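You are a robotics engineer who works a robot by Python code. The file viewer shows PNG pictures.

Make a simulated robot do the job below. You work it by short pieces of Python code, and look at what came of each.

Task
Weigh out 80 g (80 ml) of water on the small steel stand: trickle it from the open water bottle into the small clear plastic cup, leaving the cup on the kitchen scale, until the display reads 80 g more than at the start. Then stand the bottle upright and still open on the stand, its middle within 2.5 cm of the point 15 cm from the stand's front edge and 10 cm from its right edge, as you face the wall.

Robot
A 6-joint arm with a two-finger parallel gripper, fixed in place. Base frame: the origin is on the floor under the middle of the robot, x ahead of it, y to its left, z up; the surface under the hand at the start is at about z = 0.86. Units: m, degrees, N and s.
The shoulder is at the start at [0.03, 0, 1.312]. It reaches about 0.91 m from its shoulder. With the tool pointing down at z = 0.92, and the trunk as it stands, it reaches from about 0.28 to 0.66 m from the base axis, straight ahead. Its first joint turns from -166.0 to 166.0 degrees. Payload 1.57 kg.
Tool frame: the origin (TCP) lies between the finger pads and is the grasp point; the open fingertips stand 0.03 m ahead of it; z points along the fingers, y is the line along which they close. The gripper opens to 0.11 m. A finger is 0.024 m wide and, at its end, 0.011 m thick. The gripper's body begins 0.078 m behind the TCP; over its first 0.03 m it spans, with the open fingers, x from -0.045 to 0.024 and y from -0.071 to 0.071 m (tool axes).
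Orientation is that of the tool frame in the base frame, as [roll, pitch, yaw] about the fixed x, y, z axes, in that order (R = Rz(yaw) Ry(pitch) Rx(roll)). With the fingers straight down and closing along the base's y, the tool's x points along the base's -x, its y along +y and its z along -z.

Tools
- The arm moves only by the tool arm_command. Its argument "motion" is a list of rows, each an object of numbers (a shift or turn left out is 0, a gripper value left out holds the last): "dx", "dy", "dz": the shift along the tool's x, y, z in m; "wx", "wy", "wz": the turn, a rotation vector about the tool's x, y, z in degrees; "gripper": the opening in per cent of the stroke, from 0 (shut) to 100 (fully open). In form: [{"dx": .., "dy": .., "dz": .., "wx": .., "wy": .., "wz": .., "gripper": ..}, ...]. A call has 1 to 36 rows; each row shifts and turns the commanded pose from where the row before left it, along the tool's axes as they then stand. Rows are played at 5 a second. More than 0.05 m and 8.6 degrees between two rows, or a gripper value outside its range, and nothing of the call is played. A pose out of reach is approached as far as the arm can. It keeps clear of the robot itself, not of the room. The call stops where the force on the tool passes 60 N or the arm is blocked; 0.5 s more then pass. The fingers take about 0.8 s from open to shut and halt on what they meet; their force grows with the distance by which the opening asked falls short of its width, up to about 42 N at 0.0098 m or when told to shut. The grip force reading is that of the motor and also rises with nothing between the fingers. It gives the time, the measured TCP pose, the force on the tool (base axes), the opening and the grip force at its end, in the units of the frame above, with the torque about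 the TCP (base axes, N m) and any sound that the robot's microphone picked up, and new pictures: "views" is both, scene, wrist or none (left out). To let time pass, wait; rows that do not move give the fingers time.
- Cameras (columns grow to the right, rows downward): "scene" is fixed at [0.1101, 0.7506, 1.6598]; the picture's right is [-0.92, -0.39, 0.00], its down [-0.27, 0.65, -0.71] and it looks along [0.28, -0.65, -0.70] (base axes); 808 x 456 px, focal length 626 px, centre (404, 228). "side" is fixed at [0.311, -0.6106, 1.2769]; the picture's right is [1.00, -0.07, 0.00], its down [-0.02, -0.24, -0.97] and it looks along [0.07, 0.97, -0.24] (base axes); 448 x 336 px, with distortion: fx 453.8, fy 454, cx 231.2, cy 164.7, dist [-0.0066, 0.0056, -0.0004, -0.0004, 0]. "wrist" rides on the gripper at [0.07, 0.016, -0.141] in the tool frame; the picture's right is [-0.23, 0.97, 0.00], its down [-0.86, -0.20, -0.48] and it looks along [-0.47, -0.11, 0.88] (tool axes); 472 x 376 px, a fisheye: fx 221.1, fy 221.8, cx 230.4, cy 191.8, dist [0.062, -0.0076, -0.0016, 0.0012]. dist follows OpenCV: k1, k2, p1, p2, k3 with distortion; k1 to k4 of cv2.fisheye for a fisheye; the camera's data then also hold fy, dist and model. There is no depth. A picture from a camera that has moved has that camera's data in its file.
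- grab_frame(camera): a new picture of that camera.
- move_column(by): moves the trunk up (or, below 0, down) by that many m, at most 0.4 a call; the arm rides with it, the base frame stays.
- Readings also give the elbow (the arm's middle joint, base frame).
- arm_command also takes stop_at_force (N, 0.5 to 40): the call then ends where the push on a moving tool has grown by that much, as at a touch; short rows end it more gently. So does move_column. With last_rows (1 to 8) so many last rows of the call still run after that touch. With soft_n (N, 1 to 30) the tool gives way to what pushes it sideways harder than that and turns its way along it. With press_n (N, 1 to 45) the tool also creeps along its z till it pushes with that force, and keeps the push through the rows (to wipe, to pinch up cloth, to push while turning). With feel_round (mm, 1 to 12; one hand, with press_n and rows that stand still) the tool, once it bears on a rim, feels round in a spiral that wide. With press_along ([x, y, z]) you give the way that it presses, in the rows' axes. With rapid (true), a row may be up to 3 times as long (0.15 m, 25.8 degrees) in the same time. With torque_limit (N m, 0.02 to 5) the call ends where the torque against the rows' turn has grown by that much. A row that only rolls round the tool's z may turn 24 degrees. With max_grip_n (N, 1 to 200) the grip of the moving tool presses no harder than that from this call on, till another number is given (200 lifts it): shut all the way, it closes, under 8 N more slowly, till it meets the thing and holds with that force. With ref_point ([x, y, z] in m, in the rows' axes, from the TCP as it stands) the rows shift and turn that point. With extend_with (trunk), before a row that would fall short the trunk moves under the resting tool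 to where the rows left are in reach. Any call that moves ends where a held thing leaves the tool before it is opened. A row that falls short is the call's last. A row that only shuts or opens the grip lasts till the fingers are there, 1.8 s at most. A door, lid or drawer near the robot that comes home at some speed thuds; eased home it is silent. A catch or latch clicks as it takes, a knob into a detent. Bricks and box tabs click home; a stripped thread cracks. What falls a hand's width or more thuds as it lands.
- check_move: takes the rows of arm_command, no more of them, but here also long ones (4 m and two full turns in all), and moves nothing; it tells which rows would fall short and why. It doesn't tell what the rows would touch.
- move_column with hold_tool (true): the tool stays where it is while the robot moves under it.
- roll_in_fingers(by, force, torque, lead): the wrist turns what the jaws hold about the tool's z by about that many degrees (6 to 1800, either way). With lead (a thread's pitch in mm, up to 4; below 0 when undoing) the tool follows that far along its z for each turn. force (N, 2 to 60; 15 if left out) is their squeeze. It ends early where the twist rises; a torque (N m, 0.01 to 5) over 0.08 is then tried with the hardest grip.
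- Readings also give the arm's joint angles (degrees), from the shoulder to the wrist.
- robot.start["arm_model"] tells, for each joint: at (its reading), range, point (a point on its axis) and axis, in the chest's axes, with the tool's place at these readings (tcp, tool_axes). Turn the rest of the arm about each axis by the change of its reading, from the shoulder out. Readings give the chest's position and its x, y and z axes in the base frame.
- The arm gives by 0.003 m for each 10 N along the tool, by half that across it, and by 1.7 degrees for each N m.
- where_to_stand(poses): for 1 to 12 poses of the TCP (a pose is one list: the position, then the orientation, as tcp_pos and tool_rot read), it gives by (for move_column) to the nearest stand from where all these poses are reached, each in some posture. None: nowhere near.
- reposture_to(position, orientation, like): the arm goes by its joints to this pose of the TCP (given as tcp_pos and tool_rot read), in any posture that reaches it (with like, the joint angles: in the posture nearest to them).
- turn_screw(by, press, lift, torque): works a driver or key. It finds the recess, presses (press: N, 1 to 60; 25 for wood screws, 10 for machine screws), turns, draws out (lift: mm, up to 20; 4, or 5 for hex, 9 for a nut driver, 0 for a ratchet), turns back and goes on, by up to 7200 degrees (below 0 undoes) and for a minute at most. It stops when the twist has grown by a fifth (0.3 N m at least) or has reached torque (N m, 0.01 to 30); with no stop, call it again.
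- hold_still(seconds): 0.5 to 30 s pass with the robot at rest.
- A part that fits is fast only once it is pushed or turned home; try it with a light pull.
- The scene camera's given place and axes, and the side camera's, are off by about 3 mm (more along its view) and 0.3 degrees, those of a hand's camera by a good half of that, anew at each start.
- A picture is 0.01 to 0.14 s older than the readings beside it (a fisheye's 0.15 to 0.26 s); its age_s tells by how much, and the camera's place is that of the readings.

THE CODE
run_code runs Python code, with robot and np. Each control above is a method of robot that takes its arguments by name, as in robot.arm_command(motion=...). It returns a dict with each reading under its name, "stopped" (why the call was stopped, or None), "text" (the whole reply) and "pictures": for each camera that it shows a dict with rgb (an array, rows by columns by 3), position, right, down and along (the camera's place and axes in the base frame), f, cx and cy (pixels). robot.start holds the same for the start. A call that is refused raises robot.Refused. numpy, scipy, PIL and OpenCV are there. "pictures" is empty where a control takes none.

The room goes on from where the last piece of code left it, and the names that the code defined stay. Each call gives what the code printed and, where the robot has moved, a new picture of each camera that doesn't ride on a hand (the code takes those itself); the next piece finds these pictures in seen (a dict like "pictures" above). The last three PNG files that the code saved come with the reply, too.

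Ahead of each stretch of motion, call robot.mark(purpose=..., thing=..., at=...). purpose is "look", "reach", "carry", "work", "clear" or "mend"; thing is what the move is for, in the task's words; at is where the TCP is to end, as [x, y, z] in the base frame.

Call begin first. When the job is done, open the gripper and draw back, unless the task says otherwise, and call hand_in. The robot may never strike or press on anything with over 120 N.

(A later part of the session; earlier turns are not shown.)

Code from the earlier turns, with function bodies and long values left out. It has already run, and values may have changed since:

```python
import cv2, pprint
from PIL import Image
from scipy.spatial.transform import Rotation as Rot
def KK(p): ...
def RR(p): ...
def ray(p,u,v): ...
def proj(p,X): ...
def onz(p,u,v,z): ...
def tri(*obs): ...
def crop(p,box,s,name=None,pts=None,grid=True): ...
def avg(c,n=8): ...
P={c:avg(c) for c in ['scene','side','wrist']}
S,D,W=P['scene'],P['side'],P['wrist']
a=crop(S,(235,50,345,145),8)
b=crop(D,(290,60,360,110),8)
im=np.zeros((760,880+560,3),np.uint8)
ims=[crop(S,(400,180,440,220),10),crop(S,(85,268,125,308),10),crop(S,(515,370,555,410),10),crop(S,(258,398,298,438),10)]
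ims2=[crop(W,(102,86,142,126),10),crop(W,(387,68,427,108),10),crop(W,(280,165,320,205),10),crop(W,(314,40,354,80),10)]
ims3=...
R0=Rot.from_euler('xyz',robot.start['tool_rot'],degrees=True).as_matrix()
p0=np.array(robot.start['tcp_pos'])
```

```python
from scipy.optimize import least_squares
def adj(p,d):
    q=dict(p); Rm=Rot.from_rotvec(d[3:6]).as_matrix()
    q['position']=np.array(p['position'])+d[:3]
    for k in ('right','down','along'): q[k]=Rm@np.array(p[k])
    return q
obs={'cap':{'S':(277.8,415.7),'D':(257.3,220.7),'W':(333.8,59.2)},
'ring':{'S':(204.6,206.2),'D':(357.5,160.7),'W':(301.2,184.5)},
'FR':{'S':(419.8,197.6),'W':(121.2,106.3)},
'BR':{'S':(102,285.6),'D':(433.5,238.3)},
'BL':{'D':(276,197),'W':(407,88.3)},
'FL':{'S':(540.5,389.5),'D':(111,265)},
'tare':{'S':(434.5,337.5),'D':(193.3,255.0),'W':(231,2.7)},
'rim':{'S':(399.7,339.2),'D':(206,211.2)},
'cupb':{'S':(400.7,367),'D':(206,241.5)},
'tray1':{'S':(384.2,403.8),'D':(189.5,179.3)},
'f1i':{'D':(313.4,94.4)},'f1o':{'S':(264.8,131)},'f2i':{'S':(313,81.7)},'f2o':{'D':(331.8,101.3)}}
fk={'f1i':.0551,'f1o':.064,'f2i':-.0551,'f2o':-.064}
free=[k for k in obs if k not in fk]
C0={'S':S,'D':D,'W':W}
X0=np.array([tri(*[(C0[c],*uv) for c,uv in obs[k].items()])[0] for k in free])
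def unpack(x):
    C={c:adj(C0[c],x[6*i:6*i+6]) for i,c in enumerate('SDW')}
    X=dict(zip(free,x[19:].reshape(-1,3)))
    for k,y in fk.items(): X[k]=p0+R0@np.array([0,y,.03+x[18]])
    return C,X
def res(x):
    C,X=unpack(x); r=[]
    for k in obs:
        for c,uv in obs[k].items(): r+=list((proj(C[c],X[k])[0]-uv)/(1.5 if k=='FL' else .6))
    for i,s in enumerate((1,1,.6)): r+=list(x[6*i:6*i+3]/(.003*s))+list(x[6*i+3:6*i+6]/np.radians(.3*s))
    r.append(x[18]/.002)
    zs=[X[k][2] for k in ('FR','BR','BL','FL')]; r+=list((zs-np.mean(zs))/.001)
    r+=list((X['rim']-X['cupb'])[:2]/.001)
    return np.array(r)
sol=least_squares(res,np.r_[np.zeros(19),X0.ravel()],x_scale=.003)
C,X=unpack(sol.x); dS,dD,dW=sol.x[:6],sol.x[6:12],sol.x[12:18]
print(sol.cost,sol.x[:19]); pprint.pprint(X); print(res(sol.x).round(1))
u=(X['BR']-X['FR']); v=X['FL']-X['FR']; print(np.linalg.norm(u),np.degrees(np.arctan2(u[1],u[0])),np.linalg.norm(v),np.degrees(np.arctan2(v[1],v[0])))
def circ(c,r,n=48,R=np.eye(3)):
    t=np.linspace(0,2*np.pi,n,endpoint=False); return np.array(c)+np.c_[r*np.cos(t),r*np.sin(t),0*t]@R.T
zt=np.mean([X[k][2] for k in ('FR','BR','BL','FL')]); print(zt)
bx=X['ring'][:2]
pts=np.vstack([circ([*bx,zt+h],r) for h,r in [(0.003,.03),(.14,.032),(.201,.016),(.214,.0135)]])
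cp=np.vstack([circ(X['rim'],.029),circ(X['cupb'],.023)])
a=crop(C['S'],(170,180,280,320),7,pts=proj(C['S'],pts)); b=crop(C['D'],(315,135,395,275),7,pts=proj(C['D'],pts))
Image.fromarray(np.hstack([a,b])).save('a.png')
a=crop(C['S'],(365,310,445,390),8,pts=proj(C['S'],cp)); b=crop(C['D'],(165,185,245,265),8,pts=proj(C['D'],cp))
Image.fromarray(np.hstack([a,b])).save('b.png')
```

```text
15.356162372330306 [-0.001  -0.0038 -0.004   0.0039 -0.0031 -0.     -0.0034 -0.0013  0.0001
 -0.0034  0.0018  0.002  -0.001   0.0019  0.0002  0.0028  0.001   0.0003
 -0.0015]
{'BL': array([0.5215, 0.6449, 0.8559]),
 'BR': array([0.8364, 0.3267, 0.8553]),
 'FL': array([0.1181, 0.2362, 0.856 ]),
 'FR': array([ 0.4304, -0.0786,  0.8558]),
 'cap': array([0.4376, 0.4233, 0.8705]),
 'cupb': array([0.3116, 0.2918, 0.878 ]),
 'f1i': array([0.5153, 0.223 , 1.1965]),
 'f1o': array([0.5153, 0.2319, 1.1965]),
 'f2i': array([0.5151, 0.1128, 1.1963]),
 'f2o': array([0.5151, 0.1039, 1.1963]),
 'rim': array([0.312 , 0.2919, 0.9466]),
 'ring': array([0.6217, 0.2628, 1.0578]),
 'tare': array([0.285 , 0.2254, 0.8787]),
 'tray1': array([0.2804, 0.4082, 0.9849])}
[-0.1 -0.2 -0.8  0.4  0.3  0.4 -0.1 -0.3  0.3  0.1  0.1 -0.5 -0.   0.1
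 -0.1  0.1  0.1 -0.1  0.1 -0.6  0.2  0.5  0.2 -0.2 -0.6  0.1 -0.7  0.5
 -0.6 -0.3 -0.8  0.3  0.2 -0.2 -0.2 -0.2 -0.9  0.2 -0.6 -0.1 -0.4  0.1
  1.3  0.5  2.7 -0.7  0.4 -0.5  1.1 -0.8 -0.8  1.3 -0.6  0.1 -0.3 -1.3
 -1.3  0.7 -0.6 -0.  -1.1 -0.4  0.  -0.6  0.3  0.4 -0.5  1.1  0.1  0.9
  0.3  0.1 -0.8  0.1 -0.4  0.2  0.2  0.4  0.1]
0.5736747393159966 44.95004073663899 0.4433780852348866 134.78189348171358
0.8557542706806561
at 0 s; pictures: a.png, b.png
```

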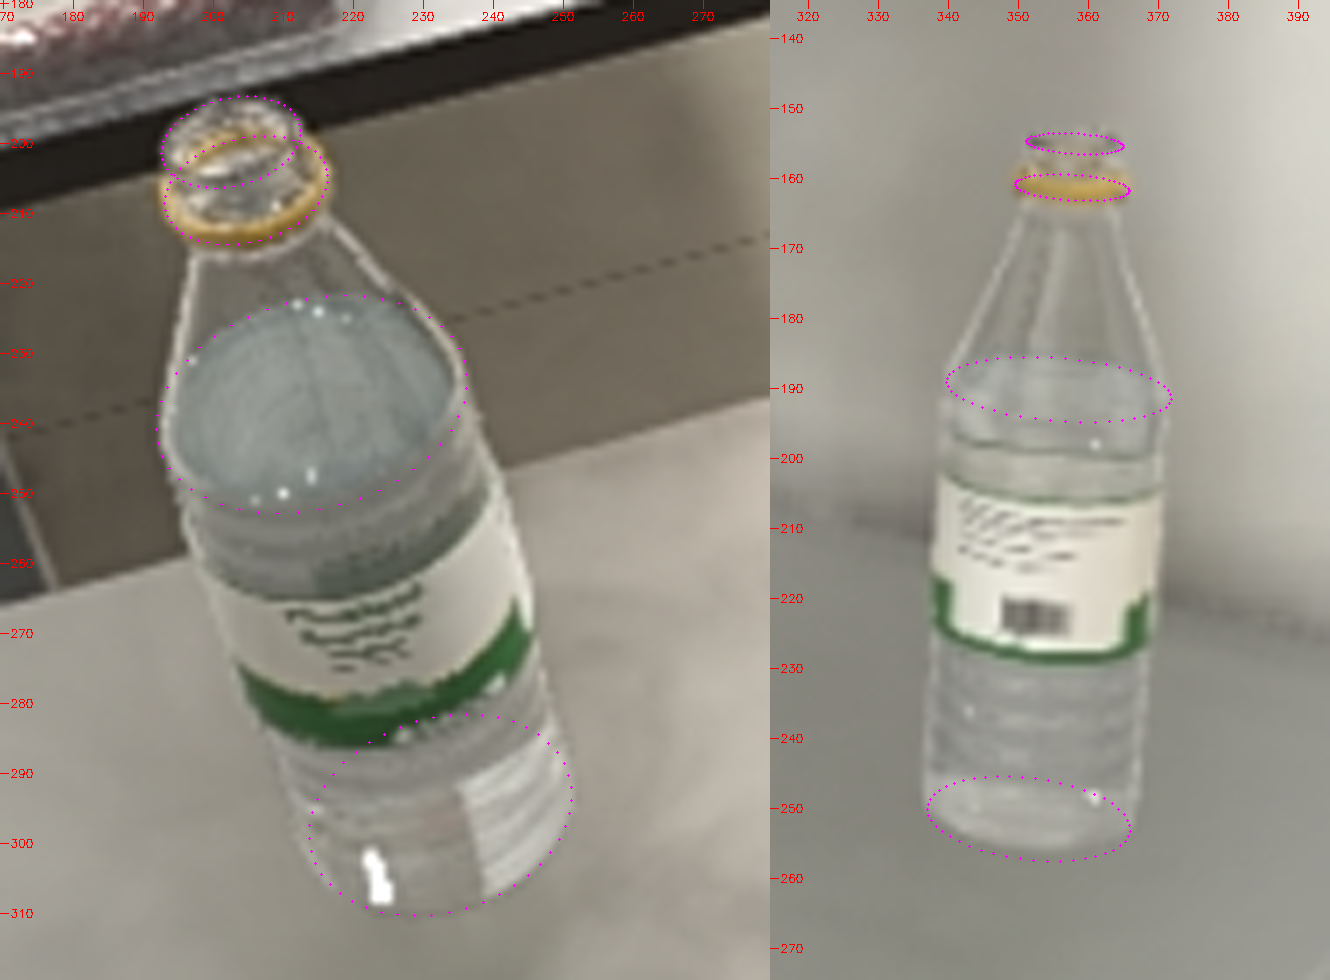

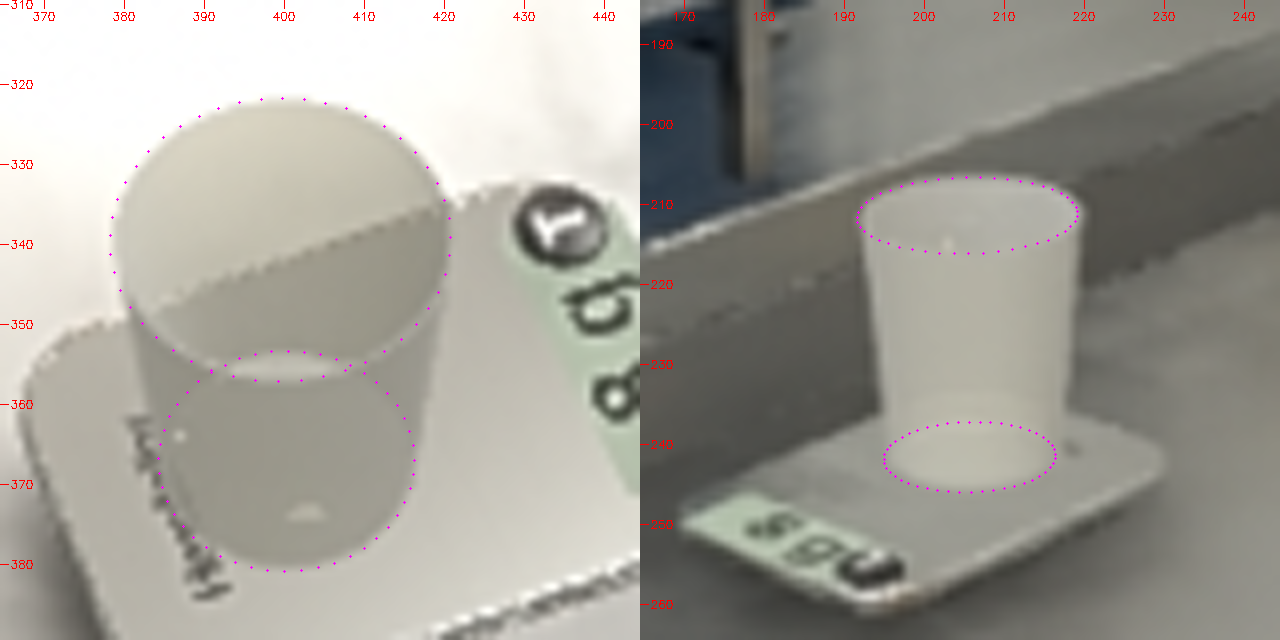

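```python
AM=robot.start['arm_model']; q0=np.array(AM['at']); chest=np.array(robot.start['chest position'])
def fk(q,ch=None):
    ch=chest if ch is None else ch
    Rm=np.eye(3);t=np.zeros(3);pts=[]
    for i in range(7):
        a=np.array(AM['axis'][i]);p=np.array(AM['point'][i]); pts.append(Rm@p+t+ch)
        if np.linalg.norm(a)<.5: continue
        Ri=Rot.from_rotvec(a/np.linalg.norm(a)*np.radians(q[i]-q0[i])).as_matrix()
        t=Rm@(p-Ri@p)+t; Rm=Rm@Ri
    return Rm@np.array(AM['tcp'])+t+ch, Rm@np.array(AM['tool_axes']).T, pts
lo,hi=np.array(AM['range']).T; idx=[0,1,3,4,5,6]
def ik(p,R,qi,ch=None):
    def f(x):
        q=np.zeros(7);q[idx]=x;a,b,_=fk(q,ch); return np.r_[a-p,.2*Rot.from_matrix(b@R.T).as_rotvec()]
    s=least_squares(f,np.clip(np.array(qi)[idx],lo[idx]+.01,hi[idx]-.01),bounds=(lo[idx],hi[idx]),xtol=1e-10,gtol=1e-12);q=np.zeros(7);q[idx]=s.x; return q,np.linalg.norm(s.fun)
def dirv(a): return np.array([np.cos(np.radians(a)),np.sin(np.radians(a)),0])
UP=np.array([0,0,1.])
def Rside(th,be):
    z=dirv(th)*np.cos(np.radians(be))-UP*np.sin(np.radians(be)); x=dirv(th)*np.sin(np.radians(be))+UP*np.cos(np.radians(be)); return np.c_[x,np.cross(z,x),z]
def Rtilt(psi,al): return Rot.from_rotvec(np.cross(UP,dirv(psi))*np.radians(al)).as_matrix()
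# bottle model
HB=.214; prof_h=[0,.005,.136,.195,HB]; prof_r=[.028,.0315,.0315,.012,.0115]
g=np.mgrid[-.032:.032:.0008,-.032:.032:.0008,.002:HB:.0008].reshape(3,-1).T+.0004
g=g[np.hypot(g[:,0],g[:,1])<np.interp(g[:,2],prof_h,prof_r)-.0005]; dv=.0008**3*1e6
print('cap',len(g)*dv,'fill',(g[:,2]<.14).sum()*dv)
for al in range(56,86,2):
    a=np.radians(al); hh=g[:,2]*np.cos(a)-g[:,0]*np.sin(a); lip=HB*np.cos(a)-.011*np.sin(a); m=hh<lip
    print(al,round(m.sum()*dv),g[m].mean(0))
B=np.array([.6215,.2628,zt]); CUP=X['rim'].copy()
ud=dirv(44.9);vd=dirv(134.9); T=X['FR']+.15*ud+.10*vd; print('target',T)
hg=.092
for th,be in [(45,15),(60,15),(70,15),(80,15),(70,25)]:
    q=q0.copy(); Rg=Rside(th,be); pg=B+UP*hg; rv=Rot.from_matrix(Rg@R0.T).as_rotvec()
    for s in np.linspace(0,1,8): q,e=ik(p0+(pg-Rg[:,2]*.1-p0)*s,Rot.from_rotvec(rv*s).as_matrix()@R0,q)
    q,e=ik(pg,Rg,q); print(th,be,np.degrees(np.linalg.norm(rv)).round(),q.round(),round(e,4),fk(q)[2][5])
    q2,e=ik(T+UP*hg,Rg,q); print('   place',q2.round(),round(e,4),fk(q2)[2][5])
for psi,phi,be in [(165,60,15),(165,70,15),(180,70,15),(150,60,15),(170,65,15)]:
    for al in (0,40,66,78):
        Rb=Rtilt(psi,al); R=Rb@Rside(psi-phi,be); lip=CUP-dirv(psi)*.01+UP*(.028+max(0,66-al)*.002)
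        p=lip-Rb@(dirv(psi)*.0125+UP*(HB-hg)); q,e=ik(p,R,q)
        body=np.array([[x,y,z] for x in(-.045,.024) for y in(-.071,.071) for z in(-.078,-.108)])@R.T+p
        print(psi,phi,al,q.round(),round(e,4),'tcp',p,'wrist',fk(q)[2][5],'cam',p+R@[.07,.016,-.141],'low',(body[:,2].min()-zt).round(3))
```

```text
cap 501.6186880000001 fill 414.96371200000004
56 494 [ 0.0001 -0.      0.0851]
58 493 [ 0.0001 -0.      0.0848]
60 491 [ 0.0001 -0.      0.0845]
62 488 [ 0.0002 -0.      0.084 ]
64 484 [ 0.0004 -0.      0.0833]
66 478 [ 0.0006 -0.      0.0825]
68 471 [ 0.0008 -0.      0.0816]
70 463 [ 0.0012 -0.      0.0804]
72 451 [0.0016 0.     0.0791]
74 437 [0.0022 0.     0.0776]
76 418 [0.003  0.     0.0759]
78 392 [0.0042 0.     0.0744]
80 356 [ 0.0061 -0.      0.0736]
82 314 [ 0.0084 -0.      0.0737]
84 269 [ 0.0109 -0.      0.0743]
target [0.466  0.0982 0.8558]
45 15 145.0 [-13.  83.   0.  87. 123.  79. -17.] 0.0 [0.4555 0.0968 1.0106]
   place [ 14.  82.   0. 116.  92. 102. -48.] 0.0 [ 0.3001 -0.0678  1.0107]
60 15 133.0 [ -7.  86.   0.  76. 100.  76.  -6.] 0.0 [0.5041 0.0595 1.0106]
   place [ 18.  81.   0. 107.  76.  92. -35.] 0.0 [ 0.3487 -0.1051  1.0107]
70 15 126.0 [-5. 89.  0. 65. 84. 78.  3.] 0.0 [0.5412 0.0422 1.0106]
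   place [ 19.  81.   0. 100.  65.  89. -27.] 0.0 [ 0.3858 -0.1224  1.0107]
80 15 119.0 [-3. 95.  0. 50. 68. 83. 13.] 0.0 [0.5807 0.0316 1.0106]
   place [ 19.  82.   0.  91.  53.  91. -20.] 0.0 [ 0.4253 -0.133   1.0107]
70 25 122.0 [-6. 83.  0. 71. 84. 66. 11.] 0.0 [0.5462 0.0558 1.0505]
   place [ 17.  75.   0. 105.  71.  77. -22.] 0.0 [ 0.3907 -0.1088  1.0505]
165 60 0 [ -9.  75.   0. 106.  58.  89. -28.] 0.0 tcp [0.3337 0.2861 0.9846] wrist [0.3945 0.0593 1.0475] cam [0.3797 0.1762 1.0887] low 0.106
165 60 40 [ -9.  72.   0. 107.  81.  70. -59.] 0.0 tcp [0.4066 0.2665 0.9412] wrist [0.4018 0.0574 1.0648] cam [0.3715 0.1783 1.0678] low 0.056
165 60 66 [-11.  71.   0. 113. 102.  69. -95.] 0.0 tcp [0.4342 0.2591 0.9364] wrist [0.3722 0.0653 1.0692] cam [0.3466 0.185  1.0453] low 0.055
165 60 78 [ -12.   68.    0.  119.  110.   74. -112.] 0.0 tcp [0.4394 0.2577 0.9615] wrist [0.351  0.071  1.0893] cam [0.3313 0.1891 1.0544] low 0.083
165 70 0 [ -9.  75.   0. 114.  70.  90. -36.] 0.0 tcp [0.3337 0.2861 0.9846] wrist [0.3542 0.0522 1.0475] cam [0.3599 0.1698 1.0887] low 0.106
165 70 40 [ -8.  76.   0. 110.  87.  80. -71.] 0.0 tcp [0.4066 0.2665 0.9412] wrist [0.3699 0.048  1.041 ] cam [0.3557 0.171  1.0566] low 0.044
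165 70 66 [  -9.   77.    0.  112.   99.   84. -103.] 0.0 tcp [0.4342 0.2591 0.9364] wrist [0.3532 0.0525 1.0353] cam [0.3368 0.176  1.0294] low 0.037
165 70 78 [ -10.   74.    0.  117.  103.   89. -119.] 0.0 tcp [0.4394 0.2577 0.9615] wrist [0.339  0.0563 1.0531] cam [0.3249 0.1792 1.0373] low 0.065
180 70 0 [-10.  76.   0. 102.  53.  90. -24.] 0.0 tcp [0.3345 0.2919 0.9846] wrist [0.4148 0.0713 1.0475] cam [0.3899 0.1864 1.0887] low 0.106
180 70 40 [-10.  77.   0.  98.  70.  77. -58.] 0.0 tcp [0.41   0.2919 0.9412] wrist [0.431  0.0713 1.041 ] cam [0.3855 0.1864 1.0566] low 0.044
180 70 66 [-10.  78.   0. 101.  84.  77. -90.] 0.0 tcp [0.4385 0.2919 0.9364] wrist [0.4137 0.0713 1.0353] cam [0.366  0.1864 1.0294] low 0.037
180 70 78 [ -11.   74.    0.  106.   89.   80. -106.] 0.0 tcp [0.4439 0.2919 0.9615] wrist [0.3991 0.0713 1.0531] cam [0.3536 0.1864 1.0373] low 0.065
150 60 0 [ -8.  75.   0. 118.  74.  92. -41.] 0.0 tcp [0.3315 0.2806 0.9846] wrist [0.3315 0.0459 1.0475] cam [0.3475 0.1626 1.0887] low 0.106
150 60 40 [ -8.  72.   0. 119.  98.  76. -73.] 0.0 tcp [0.3968 0.2429 0.9412] wrist [0.3381 0.0421 1.0648] cam [0.3401 0.1668 1.0678] low 0.056
150 60 66 [ -11.   72.    0.  124.  117.   81. -106.] 0.0 tcp [0.4216 0.2286 0.9364] wrist [0.3115 0.0574 1.0692] cam [0.3177 0.1797 1.0453] low 0.055
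150 60 78 [ -14.   69.    0.  129.  124.   87. -121.] 0.0 tcp [0.4262 0.2259 0.9615] wrist [0.2925 0.0684 1.0893] cam [0.304  0.1876 1.0544] low 0.083
170 65 0 [ -9.  75.   0. 106.  59.  89. -28.] 0.0 tcp [0.3341 0.288  0.9846] wrist [0.3949 0.0613 1.0475] cam [0.3802 0.1781 1.0887] low 0.106
170 65 40 [ -9.  74.   0. 105.  78.  74. -61.] 0.0 tcp [0.4085 0.2749 0.9412] wrist [0.4066 0.0592 1.0531] cam [0.3738 0.1792 1.0623] low 0.05
170 65 66 [-10.  74.   0. 109.  96.  74. -95.] 0.0 tcp [0.4366 0.2699 0.9364] wrist [0.3828 0.0634 1.0526] cam [0.3513 0.1832 1.0376] low 0.046
170 65 78 [ -11.   71.    0.  115.  102.   78. -111.] 0.0 tcp [0.4419 0.269  0.9615] wrist [0.3647 0.0666 1.0716] cam [0.3374 0.1856 1.0461] low 0.074
at 0 s; pictures: none, as the robot has not moved
```

```python
Sc=C['S']
zs=.8775
print([onz(Sc,*uv,zs) for uv in [(443.7,371.6),(458.3,366),(441,334.3),(427.5,340)]])
c1=onz(Sc,443.7,371.6,zs); c2=onz(Sc,458.3,366,zs); c3=onz(Sc,441,334.3,zs)
er=(c3-c2)/np.linalg.norm(c3-c2); ed=np.cross(er,UP); print(er,ed,np.linalg.norm(c3-c2),np.linalg.norm(c2-c1),(c2-c1)@ed)
gx,gy=np.meshgrid(np.arange(-.005,.075,.00025),np.arange(-.004,.028,.00025))
uv=proj(Sc,c1+gx.reshape(-1,1)*er+gy.reshape(-1,1)*ed).astype(np.float32)
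mx,my=uv[:,0].reshape(gx.shape),uv[:,1].reshape(gx.shape)
def disp(p): return cv2.remap(p['rgb'],mx,my,cv2.INTER_CUBIC)
one=robot.grab_frame(camera='scene')
print(one['text'])
Image.fromarray(cv2.resize(np.vstack([disp(S),disp(one['pictures']['scene'])]),None,fx=3,fy=3,interpolation=cv2.INTER_CUBIC)).save('a.png')
from PIL import ImageFont, ImageDraw
import PIL; print(PIL.__version__)
fonts={}
for n in ['DejaVuSans.ttf','DejaVuSans-Bold.ttf','LiberationSans-Regular.ttf']:
    try: fonts[n]=ImageFont.truetype(n,80)
    except Exception as e: print(n,e)
fonts['def']=ImageFont.load_default(80)
im=Image.new('L',(900,110*len(fonts)),255); d=ImageDraw.Draw(im)
for i,(n,f) in enumerate(fonts.items()): d.text((10,110*i),'8 g 0123456789',font=f,fill=0)
im.save('b.png'); print(list(fonts))
```

```text
[array([0.2514, 0.2745, 0.8775]), array([0.2353, 0.2577, 0.8775]), array([0.2777, 0.2155, 0.8775]), array([0.2927, 0.2329, 0.8775])]
[ 0.7094 -0.7048  0.    ] [-0.7048 -0.7094  0.    ] 0.059835132439771586 0.02335940430302598 0.023355113876638356
taken
12.3.0
DejaVuSans.ttf cannot open resource
DejaVuSans-Bold.ttf cannot open resource
LiberationSans-Regular.ttf cannot open resource
['def']
at 0 s; pictures: a.png, b.png
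```

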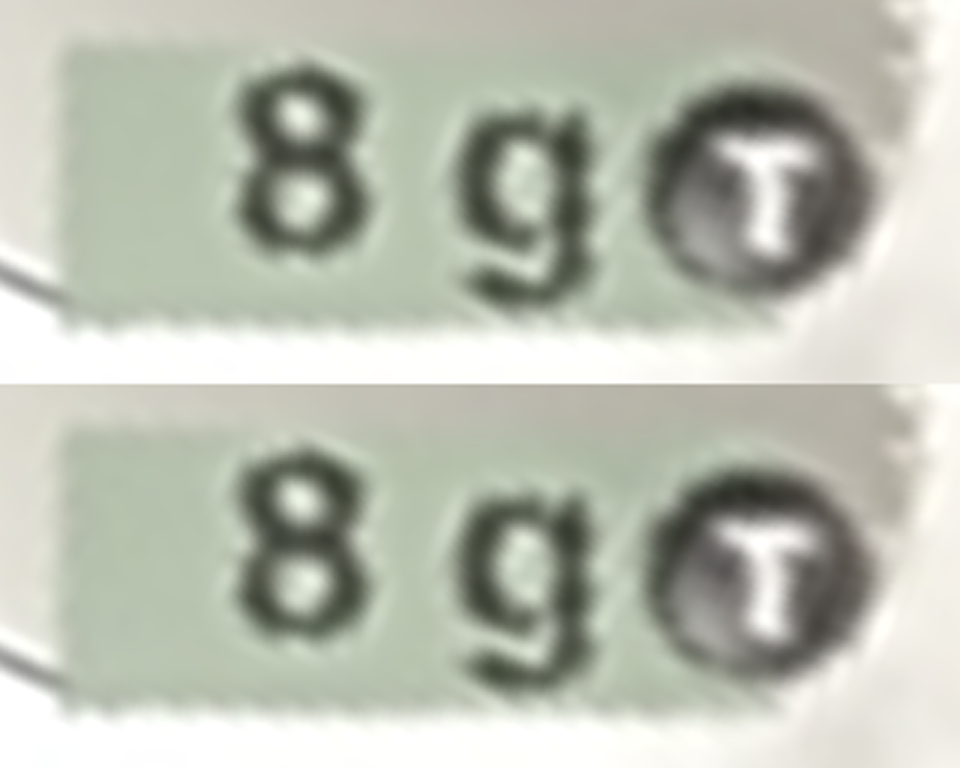

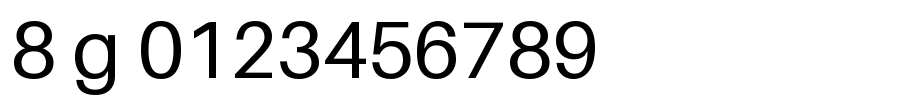

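```python
def pose(r): return np.array(r['tcp_pos']),Rot.from_euler('xyz',r['tool_rot'],degrees=True).as_matrix()
def rows_of(start,poses,grip=None):
    p,R=start; out=[]
    for i,(p2,R2) in enumerate(poses):
        d=R.T@(p2-p); w=np.degrees(Rot.from_matrix(R.T@R2).as_rotvec())
        row=dict(zip(['dx','dy','dz','wx','wy','wz'],map(float,np.r_[d,w])))
        if grip is not None and grip[i] is not None: row['gripper']=float(grip[i])
        out.append(row); p,R=p2,R2
    return out
def slerp(Ra,Rb,s): return Rot.from_rotvec(Rot.from_matrix(Rb@Ra.T).as_rotvec()*s).as_matrix()@Ra
def ease(t,a=.25):
    t=np.clip(t,0,1); vm=1/(1-a)
    return vm*t*t/(2*a) if t<a else (1-vm*(1-t)**2/(2*a) if t>1-a else vm*(t-a/2))
def bez(Ps,s):
    Ps=[np.array(p,float) for p in Ps]
    while len(Ps)>1: Ps=[a+(b-a)*s for a,b in zip(Ps,Ps[1:])]
    return Ps[0]
def box(xs,ys,zs,n=5): return np.array([[x,y,z] for x in np.linspace(*xs,n) for y in np.linspace(*ys,n) for z in np.linspace(*zs,n)])
HAND=np.vstack([box((-.012,.012),(.055,.07),(-.078,.03)),box((-.012,.012),(-.07,-.055),(-.078,.03)),box((-.045,.03),(-.075,.075),(-.16,-.078),7),box((.03,.1),(-.02,.05),(-.18,-.12))])
def clear_b(p,R,Bp):
    Q=HAND@R.T+p-Bp; h=np.clip(Q[:,2],0,HB); return np.min(np.hypot(np.maximum(0,np.hypot(Q[:,0],Q[:,1])-np.interp(h,prof_h,[.032,.032,.032,.017,.017])),Q[:,2]-h))
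BE=15; Rg=Rside(70,BE); pg=B+UP*hg; pre=pg-Rg[:,2]*.085
n=22; path=[]
for i in range(1,n+1):
    s=ease(i/n); path.append((bez([p0,p0+[.01,-.04,-.08],pre-Rg[:,2]*.07,pre],s),slerp(R0,Rg,ease(i/(n-2),.2))))
q=q0
for p,R in path:
    q,e=ik(p,R,q); print(p,q.round(),round(e,4),round(clear_b(p,R,B),3),fk(q)[2][5])
rows=rows_of((p0,R0),path)
print(max(np.linalg.norm([r['wx'],r['wy'],r['wz']]) for r in rows))
print(robot.check_move(motion=rows+[{'dz':.085}])['text'])
```

```text
[0.5154 0.1672 1.2236] [-19.  33.   0.  85. -20.  74.  -2.] 0.0 0.148 [0.517  0.1645 1.4665]
[0.5159 0.1653 1.2195] [-17.  33.   0.  85. -18.  74.  -2.] 0.0 0.145 [0.5222 0.1554 1.4622]
[0.5169 0.1622 1.2125] [-16.  34.   0.  84. -14.  74.  -2.] 0.0 0.139 [0.5304 0.14   1.4541]
[0.5186 0.1581 1.2021] [-13.  36.   0.  84.  -9.  75.  -2.] 0.0 0.131 [0.5407 0.1183 1.4408]
[0.5212 0.1534 1.188 ] [-10.  38.   0.  84.  -4.  75.  -2.] 0.0 0.12 [0.5509 0.0928 1.4214]
[0.5248 0.1485 1.1703] [-7. 41.  0. 84.  2. 75. -2.] 0.0 0.106 [0.5597 0.0669 1.3965]
[0.5289 0.1444 1.1514] [-4. 44.  0. 84.  8. 75. -3.] 0.0 0.092 [0.5667 0.0421 1.3686]
[0.5336 0.1412 1.1321] [-2. 47.  0. 83. 14. 75. -3.] 0.0 0.078 [0.5715 0.0189 1.3386]
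[0.5386 0.1391 1.1126] [ 0. 51.  0. 83. 19. 75. -4.] 0.0 0.068 [ 0.5741 -0.0024  1.3069]
[0.5439 0.138  1.0931] [ 2. 55.  0. 82. 25. 75. -4.] 0.0 0.061 [ 0.5744 -0.0213  1.2742]
[0.5494 0.1379 1.0741] [ 4. 59.  0. 81. 31. 76. -5.] 0.0 0.055 [ 0.5725 -0.0373  1.2408]
[0.5551 0.1391 1.0558] [ 5. 62.  0. 81. 37. 77. -5.] 0.0 0.055 [ 0.5685 -0.0503  1.2074]
[0.5608 0.1414 1.0384] [ 7. 66.  0. 80. 42. 78. -5.] 0.0 0.059 [ 0.5624 -0.0598  1.1746]
[0.5665 0.1449 1.0223] [ 7. 70.  0. 79. 48. 79. -5.] 0.0 0.059 [ 0.5545 -0.0657  1.1429]
[0.5722 0.1497 1.0077] [ 8. 73.  0. 79. 54. 80. -5.] 0.0 0.057 [ 0.5448 -0.0675  1.113 ]
[0.5776 0.1559 0.995 ] [ 8. 76.  0. 79. 61. 81. -5.] 0.0 0.055 [ 0.5335 -0.0653  1.0853]
[0.5828 0.1632 0.9846] [ 7. 79.  0. 79. 66. 83. -5.] 0.0 0.052 [ 0.5232 -0.0591  1.0624]
[0.5868 0.1704 0.9776] [ 6. 81.  0. 79. 71. 84. -5.] 0.0 0.05 [ 0.5158 -0.0514  1.047 ]
[0.5898 0.1767 0.9734] [ 5. 82.  0. 79. 74. 84. -5.] 0.0 0.048 [ 0.5119 -0.0442  1.0379]
[0.5919 0.1815 0.9712] [ 5. 82.  0. 79. 75. 84. -5.] 0.0 0.045 [ 0.5116 -0.039   1.034 ]
[0.593  0.1846 0.9701] [ 4. 83.  0. 78. 76. 84. -5.] 0.0 0.043 [ 0.5128 -0.036   1.033 ]
[0.5934 0.1856 0.9698] [ 4. 83.  0. 78. 76. 84. -4.] 0.0 0.042 [ 0.5131 -0.0349  1.0326]
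7.858432089068799
every row is in reach
at 0 s; pictures: scene, side
```

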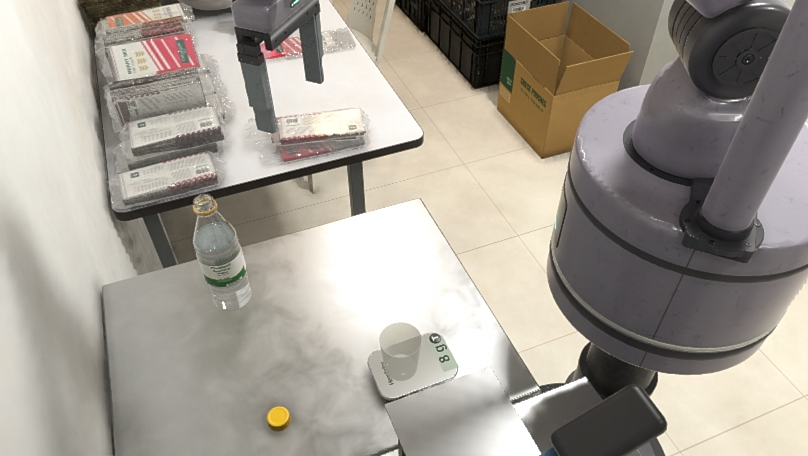

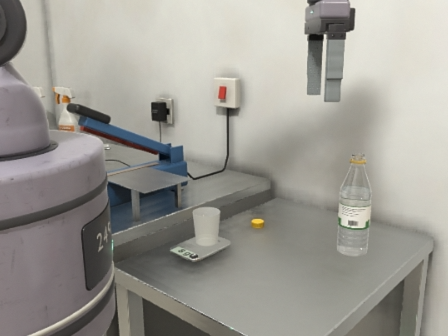

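```python
cmd=(p0,R0); last=robot.start
def go(poses,grip=None,quiet=False,**kw):
    global cmd,last
    r=robot.arm_command(motion=rows_of(cmd,poses,grip),**kw); last=r
    cmd=poses[-1] if r['stopped'] is None else pose(r)
    p,R=pose(r)
    if not quiet: print(r['text']); print('err',p-poses[-1][0],np.degrees(Rot.from_matrix(R@poses[-1][1].T).as_rotvec()))
    return r
robot.mark(purpose='reach',thing='water bottle',at=pg.tolist())
r=go(path,views='both')
pics=r['pictures']; print(list(pics))
def adjW(p,Rt): 
    M=Rt@R0.T; return adj(p,np.r_[M@dW[:3],M@dW[3:]])
W1=adjW(avg('wrist',3),pose(r)[1])
pts=np.vstack([circ(B+UP*h,rr,72) for h,rr in [(0.003,.03),(.068,.032),(.118,.032),(.14,.031),(.201,.016),(.214,.0135)]])
crop(W1,(0,0,472,376),3,'a.png',pts=proj(W1,pts),grid=False)
```

```text
clock: 4.8
tcp_pos: [0.595, 0.1847, 0.9719]
tool_rot: [-179.9, -75.0, 70.2]
ft_force: [0.3, 0.3, -0.4]
wrist_torque: [-0.03, 0.02, -0.01]
gripper_width: 0.1103
finger_force: 0.0
joint angles: [4.2, 82.5, 0.0, 77.8, 75.4, 83.8, -4.0]
elbow: [0.3718, -0.0223, 1.3212]
joints allow a turn about the tool's z of: [170.0, -160.0]
trunk travel left (down, up): [-0.305, 0.285]
chest position: [0.0001, 0.001, 1.3122]
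chest axes: [[1.0, 0.0, 0.0], [0.0, 1.0, 0.0001], [0.0, -0.0001, 1.0]]
err [ 0.0016 -0.0009  0.0021] [0.0088 0.0243 0.2966]
['scene', 'wrist']
at 5 s; pictures: scene, side, a.png
```

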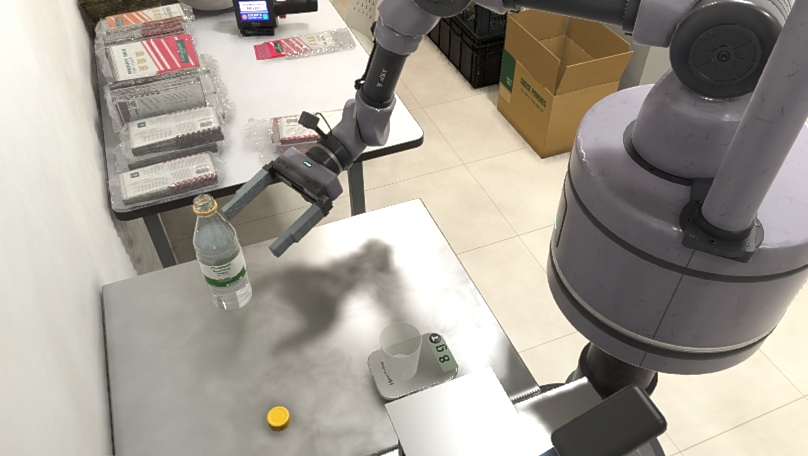

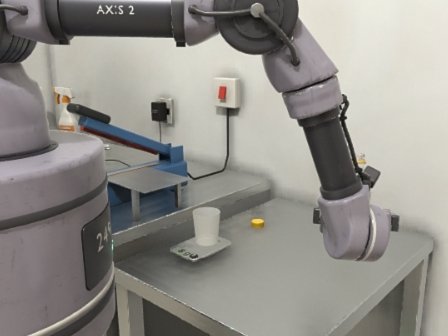

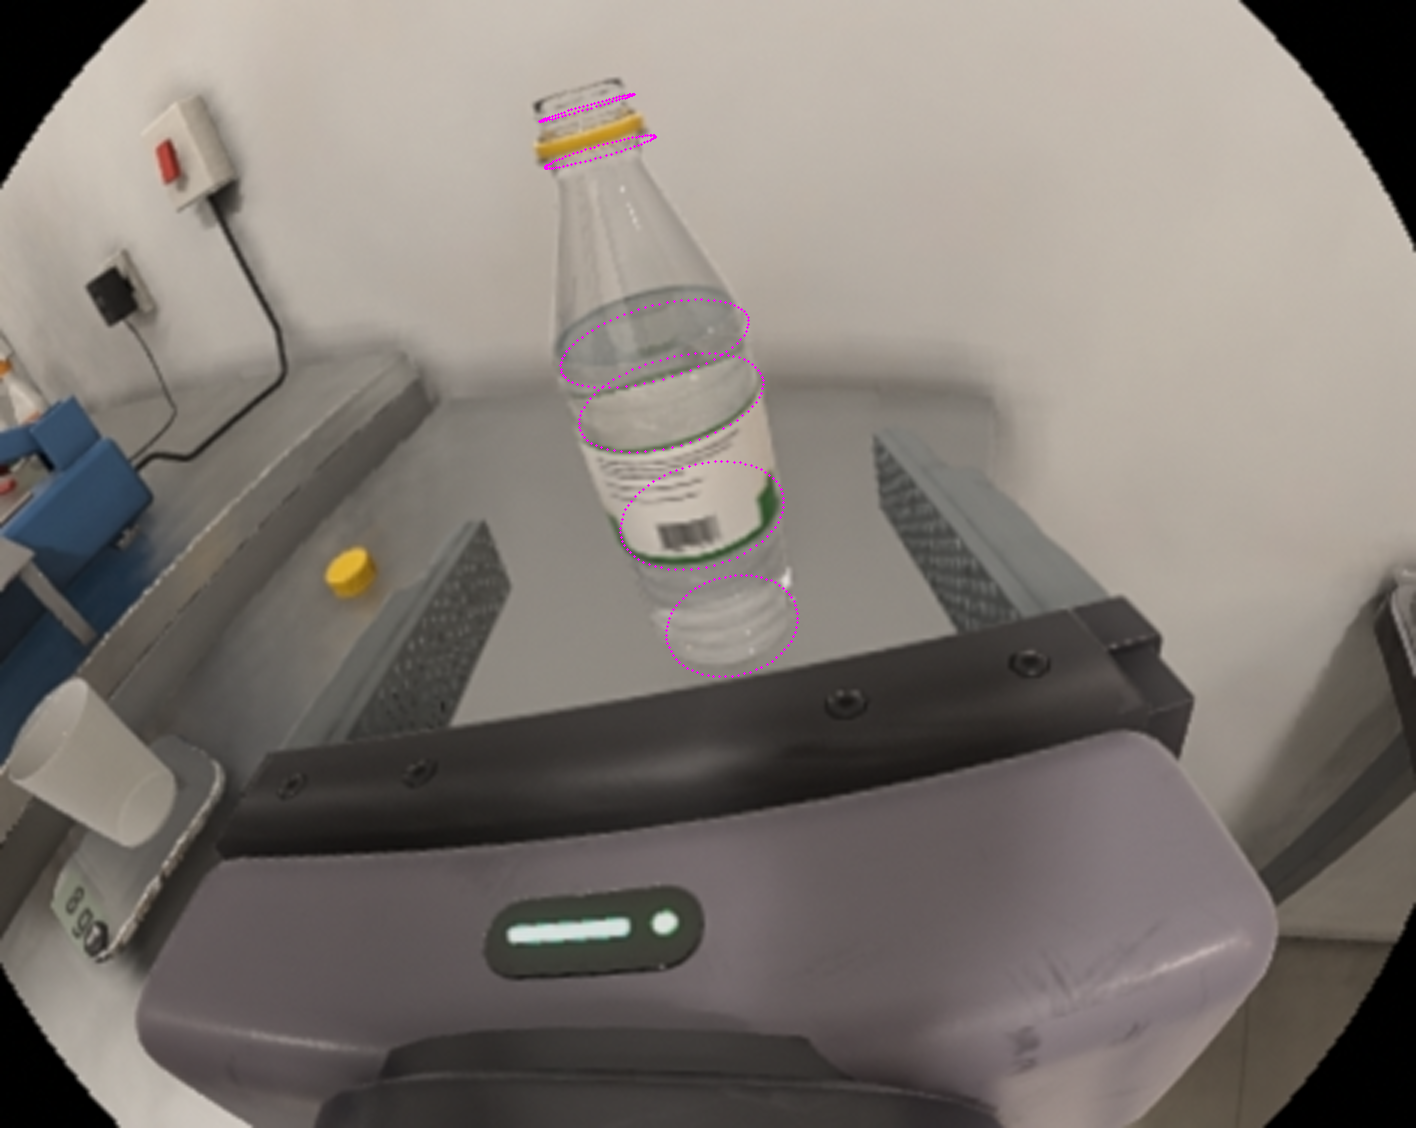

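```python
W1raw=avg('wrist',4); R1=pose(last)[1]; p1=pose(last)[0]; S1=avg('scene',4)
ims=[crop(W1raw,(165,15,225,75),8),crop(W1raw,(0,220,60,280),8),crop(W1raw,(5,270,65,330),8)]
ims2=[crop(W1raw,(100,120,160,180),8),crop(W1raw,(285,110,345,170),8),crop(W1raw,(100,160,160,220),8)]
Image.fromarray(np.vstack([np.hstack(ims),np.hstack(ims2)])).save('a.png')
tips=np.array([[sx*.012,sy*yy,.0285] for sx in(1,-1) for sy in(1,-1) for yy in(.0551,.064)])@R1.T+p1
crop(S1,(205,160,335,270),8,'b.png',pts=proj(Sc,tips))
print(proj(W1,tips),proj(W1raw,tips))
```

```text
[[291.5603 144.8894]
 [301.9279 142.8753]
 [163.8132 173.2328]
 [154.6976 175.5068]
 [294.6742 171.3266]
 [304.5089 169.3171]
 [173.0459 196.8493]
 [164.2357 198.7461]] [[294.2941 143.073 ]
 [304.6623 141.0836]
 [165.9071 171.407 ]
 [156.7109 173.7011]
 [297.2995 169.6537]
 [307.1377 167.6598]
 [175.0826 195.2126]
 [166.1992 197.1271]]
at 5 s; pictures: a.png, b.png
```

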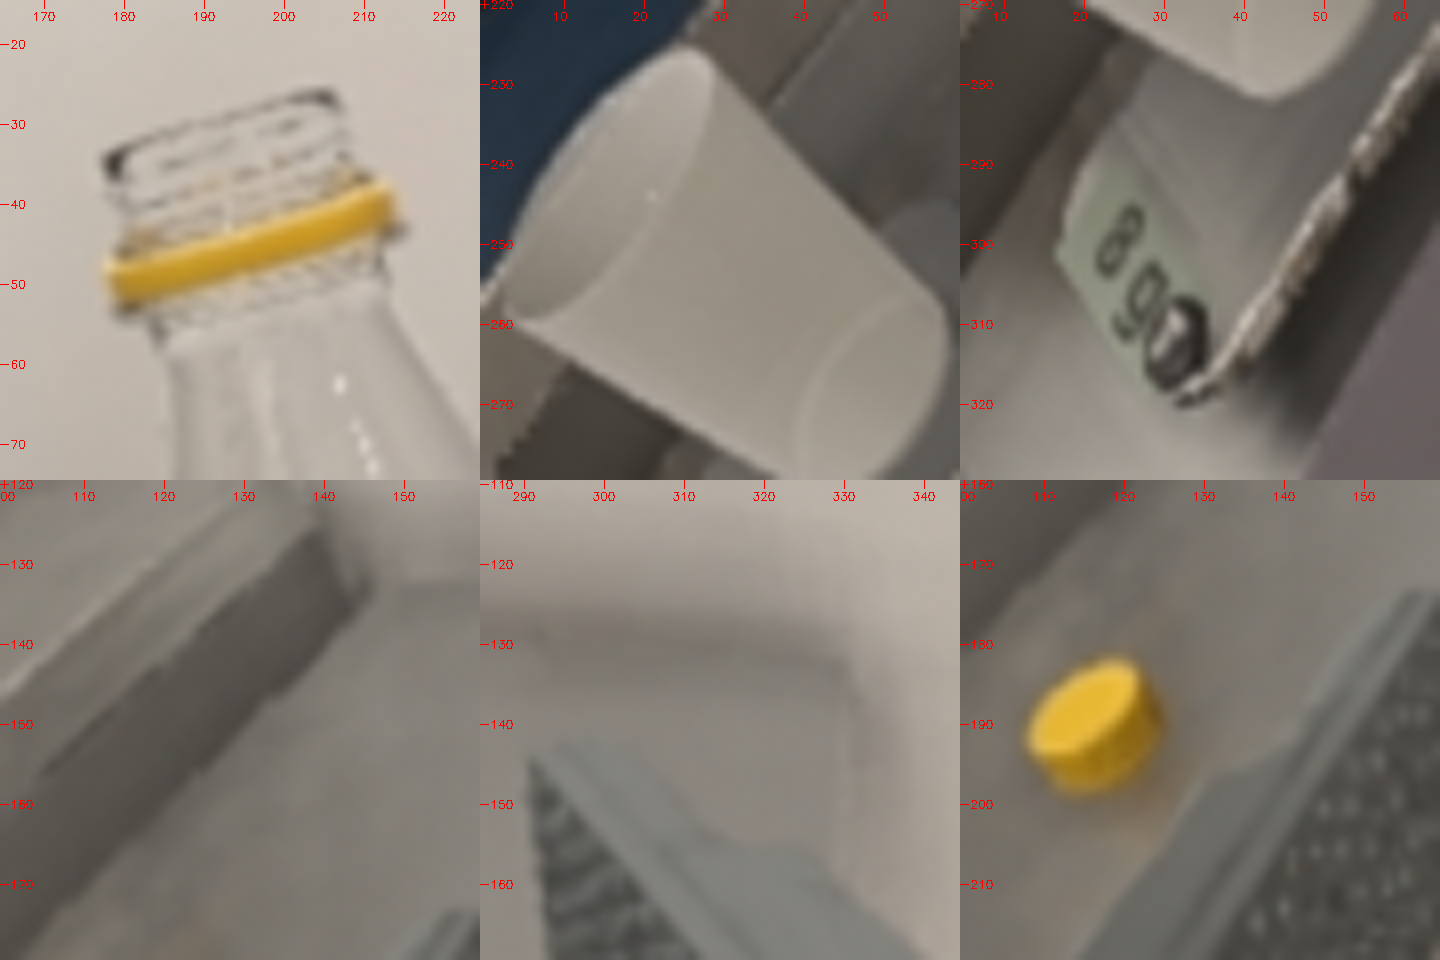

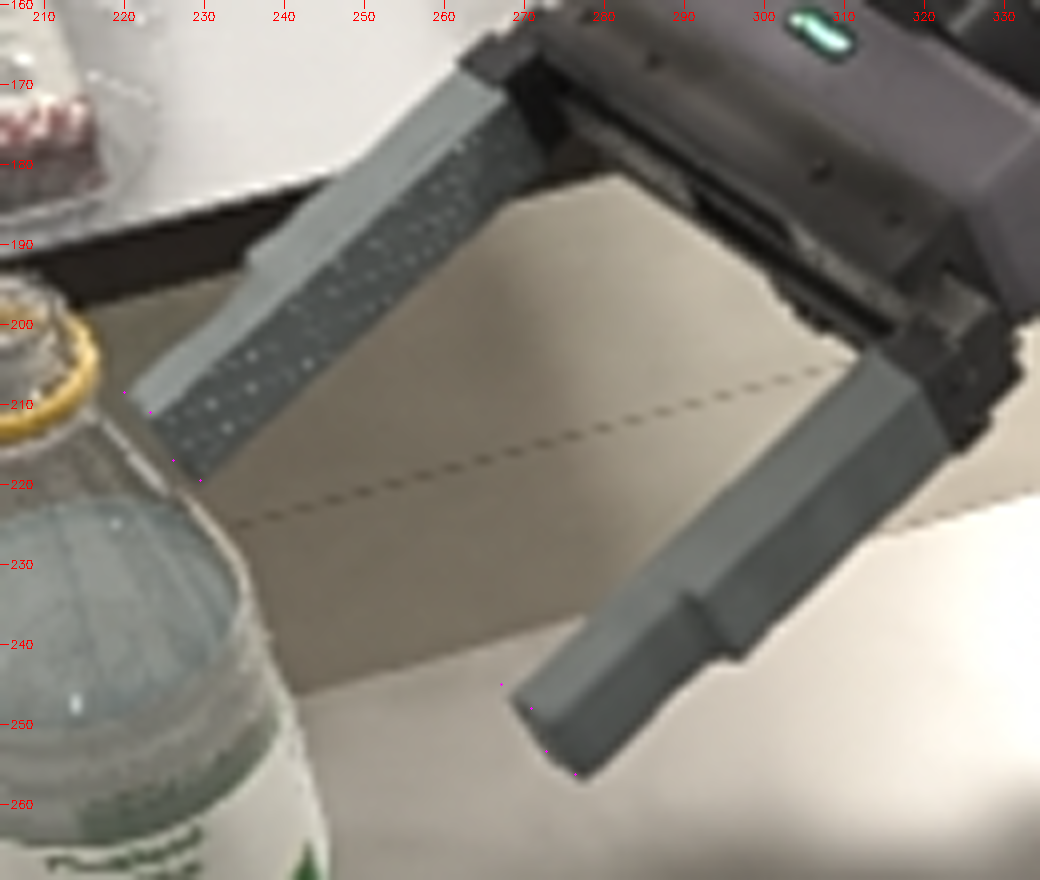

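```python
obs2={k:dict(v) for k,v in obs.items() if k not in fk_} if False else {k:dict(v) for k,v in obs.items() if not k.startswith('f')}
for k,uv in {'ring':(195.7,44.8),'rim':(15.7,242),'cupb':(48.4,269.2),'tare':(31.3,312.2),'BL':(146.3,133.3),'BR':(330.7,131.7),'cap':(115,188)}.items(): obs2[k]['V']=uv
obs2['mouth']={'S':(202.8,199.5),'D':(357.8,154.8),'V':(191.7,29.7)}; X['mouth']=X['ring']+UP*.013
# finger points: (pose index, tool point, cam, uv)
fobs=[(0,(0,.0551),'D',(313.4,94.4)),(0,(0,.063),'S',(264.8,131)),(0,(0,-.0551),'S',(313,81.7)),(0,(0,-.063),'D',(331.8,101.3)),
(1,(.012,.0551),'S',(223.3,211.5)),(1,(-.012,.0551),'S',(229,219.8)),(1,(.012,-.0551),'S',(268.3,246.7)),(1,(-.012,-.063),'S',(277.3,257.5)),
(1,(.012,.0551),'V',(290.5,144)),(1,(.012,-.0551),'V',(161.3,173.3)),(1,(-.012,-.0551),'V',(170,195))]
C0['V']=W1raw; free2=list(obs2); X0=np.array([X[k] for k in free2]); M1=R1@R0.T
def unpack2(x):
    e=[x[19:25],x[25:31]]; w=x[12:18]
    C={'S':adj(S,x[:6]),'D':adj(D,x[6:12])}
    for c,M,ee,pp in(('W',np.eye(3),e[0],p0),('V',M1,e[1],p1)):
        C[c]=adj(C0[c],np.r_[M@w[:3]+ee[:3]+np.cross(ee[3:],C0[c]['position']-pp),M@w[3:]+ee[3:]])
    return C,dict(zip(free2,x[31:].reshape(-1,3))),e
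def res2(x):
    C,X,e=unpack2(x); r=[]
    for k in obs2:
        for c,uv in obs2[k].items(): r+=list((proj(C[c],X[k])[0]-uv)/(1.5 if k in('FL','tray1') else .6))
    for i,(tx,ty),c,uv in fobs:
        pp,Rr=((p0,R0),(p1,R1))[i]; r+=list((proj(C[c],pp+e[i][:3]+Rot.from_rotvec(e[i][3:]).as_matrix()@Rr@[tx,ty,.03+x[18]])[0]-uv)/.8)
    for i,s in enumerate((1,1,.6)): r+=list(x[6*i:6*i+3]/(.003*s))+list(x[6*i+3:6*i+6]/np.radians(.3*s))
    for ee in e: r+=list(ee[:3]/.0012)+list(ee[3:]/np.radians(.2))
    r.append(x[18]/.002)
    zs=[X[k][2] for k in ('FR','BR','BL','FL')]; r+=list((zs-np.mean(zs))/.0007)
    r+=list((X['rim']-X['cupb'])[:2]/.001)+list((X['ring']-X['mouth'])[:2]/.0003)
    return np.array(r)
sol2=least_squares(res2,np.r_[np.zeros(31),X0.ravel()],x_scale=.003)
C2,X2,e2=unpack2(sol2.x); print(sol2.cost,sol2.x[:31]); pprint.pprint(X2); print(res2(sol2.x).round(1))
zt=np.mean([X2[k][2] for k in ('FR','BR','BL','FL')]); print(zt)
Bn=np.r_[X2['ring'][:2],zt]
pts=np.vstack([circ(Bn+UP*h,rr,72) for h,rr in [(0.003,.03),(.068,.032),(.116,.032),(.14,.031),(X2['ring'][2]-zt,.016),(X2['mouth'][2]-zt,.013)]]+[circ(X2['rim'],.029),circ(X2['cupb'],.023)])
crop(W1raw,(0,0,350,330),4,'a.png',pts=proj(C2['V'],pts),grid=False)
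```

```text
23.395831661943898 [ 0.0013 -0.0037 -0.0042  0.004  -0.0046 -0.0032 -0.0017 -0.0005  0.
 -0.0017 -0.001   0.0042  0.0004  0.0034 -0.      0.0016  0.0007  0.0002
 -0.002   0.0001  0.0006  0.0008 -0.0008  0.0031  0.0004 -0.      0.0001
 -0.0001 -0.0014  0.0016 -0.0002]
{'BL': array([0.5195, 0.6412, 0.8601]),
 'BR': array([0.8356, 0.3267, 0.8599]),
 'FL': array([0.1195, 0.2379, 0.8598]),
 'FR': array([ 0.4303, -0.0757,  0.8598]),
 'cap': array([0.4388, 0.4236, 0.8732]),
 'cupb': array([0.3129, 0.2925, 0.8797]),
 'mouth': array([0.6213, 0.2634, 1.0732]),
 'rim': array([0.3134, 0.293 , 0.9484]),
 'ring': array([0.6213, 0.2634, 1.0603]),
 'tare': array([0.2862, 0.2263, 0.8804]),
 'tray1': array([0.2818, 0.4089, 0.9868])}
[ 0.1 -0.  -0.2  0.2  0.6  0.8 -0.4  0.3  0.1  0.1  0.1  0.2 -0.4 -0.6
  0.2 -0.4 -0.4 -0.2 -0.2 -0.5 -0.3 -0.2  0.2 -0.9 -0.2  1.  -0.4  0.6
 -0.2 -1.2  1.3 -0.8 -0.3 -0.2 -0.6 -0.6 -0.4 -0.1 -0.5  0.2  0.1  0.1
 -0.1  0.  -0.4  0.1 -0.2 -0.  -0.7  0.7 -0.4  0.1  0.1  0.1 -0.1 -0.2
  0.7  0.3  1.4 -0.3 -0.5 -0.1  0.4 -0.3 -0.3  0.4  0.5  0.1  1.5 -0.6
 -0.7  1.1 -0.6  0.3  0.9  0.7  1.5  1.  -0.4 -0.9 -0.4 -0.9 -0.5 -0.3
  0.5 -1.1  1.3  1.4  0.4 -1.2 -1.4  0.8 -0.9 -0.6 -0.6 -0.2  0.  -0.3
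 -0.2  0.8  0.2  1.9 -0.   0.5  0.2  0.1  0.1  0.5  0.6 -0.2  0.9  0.1
 -0.   0.  -0.1 -0.4  0.5 -0.1 -1.  -0.1 -0.   0.3 -0.2  0.5  0.5  0.
  0.1]
0.8599241777570696
at 5 s; pictures: a.png
```

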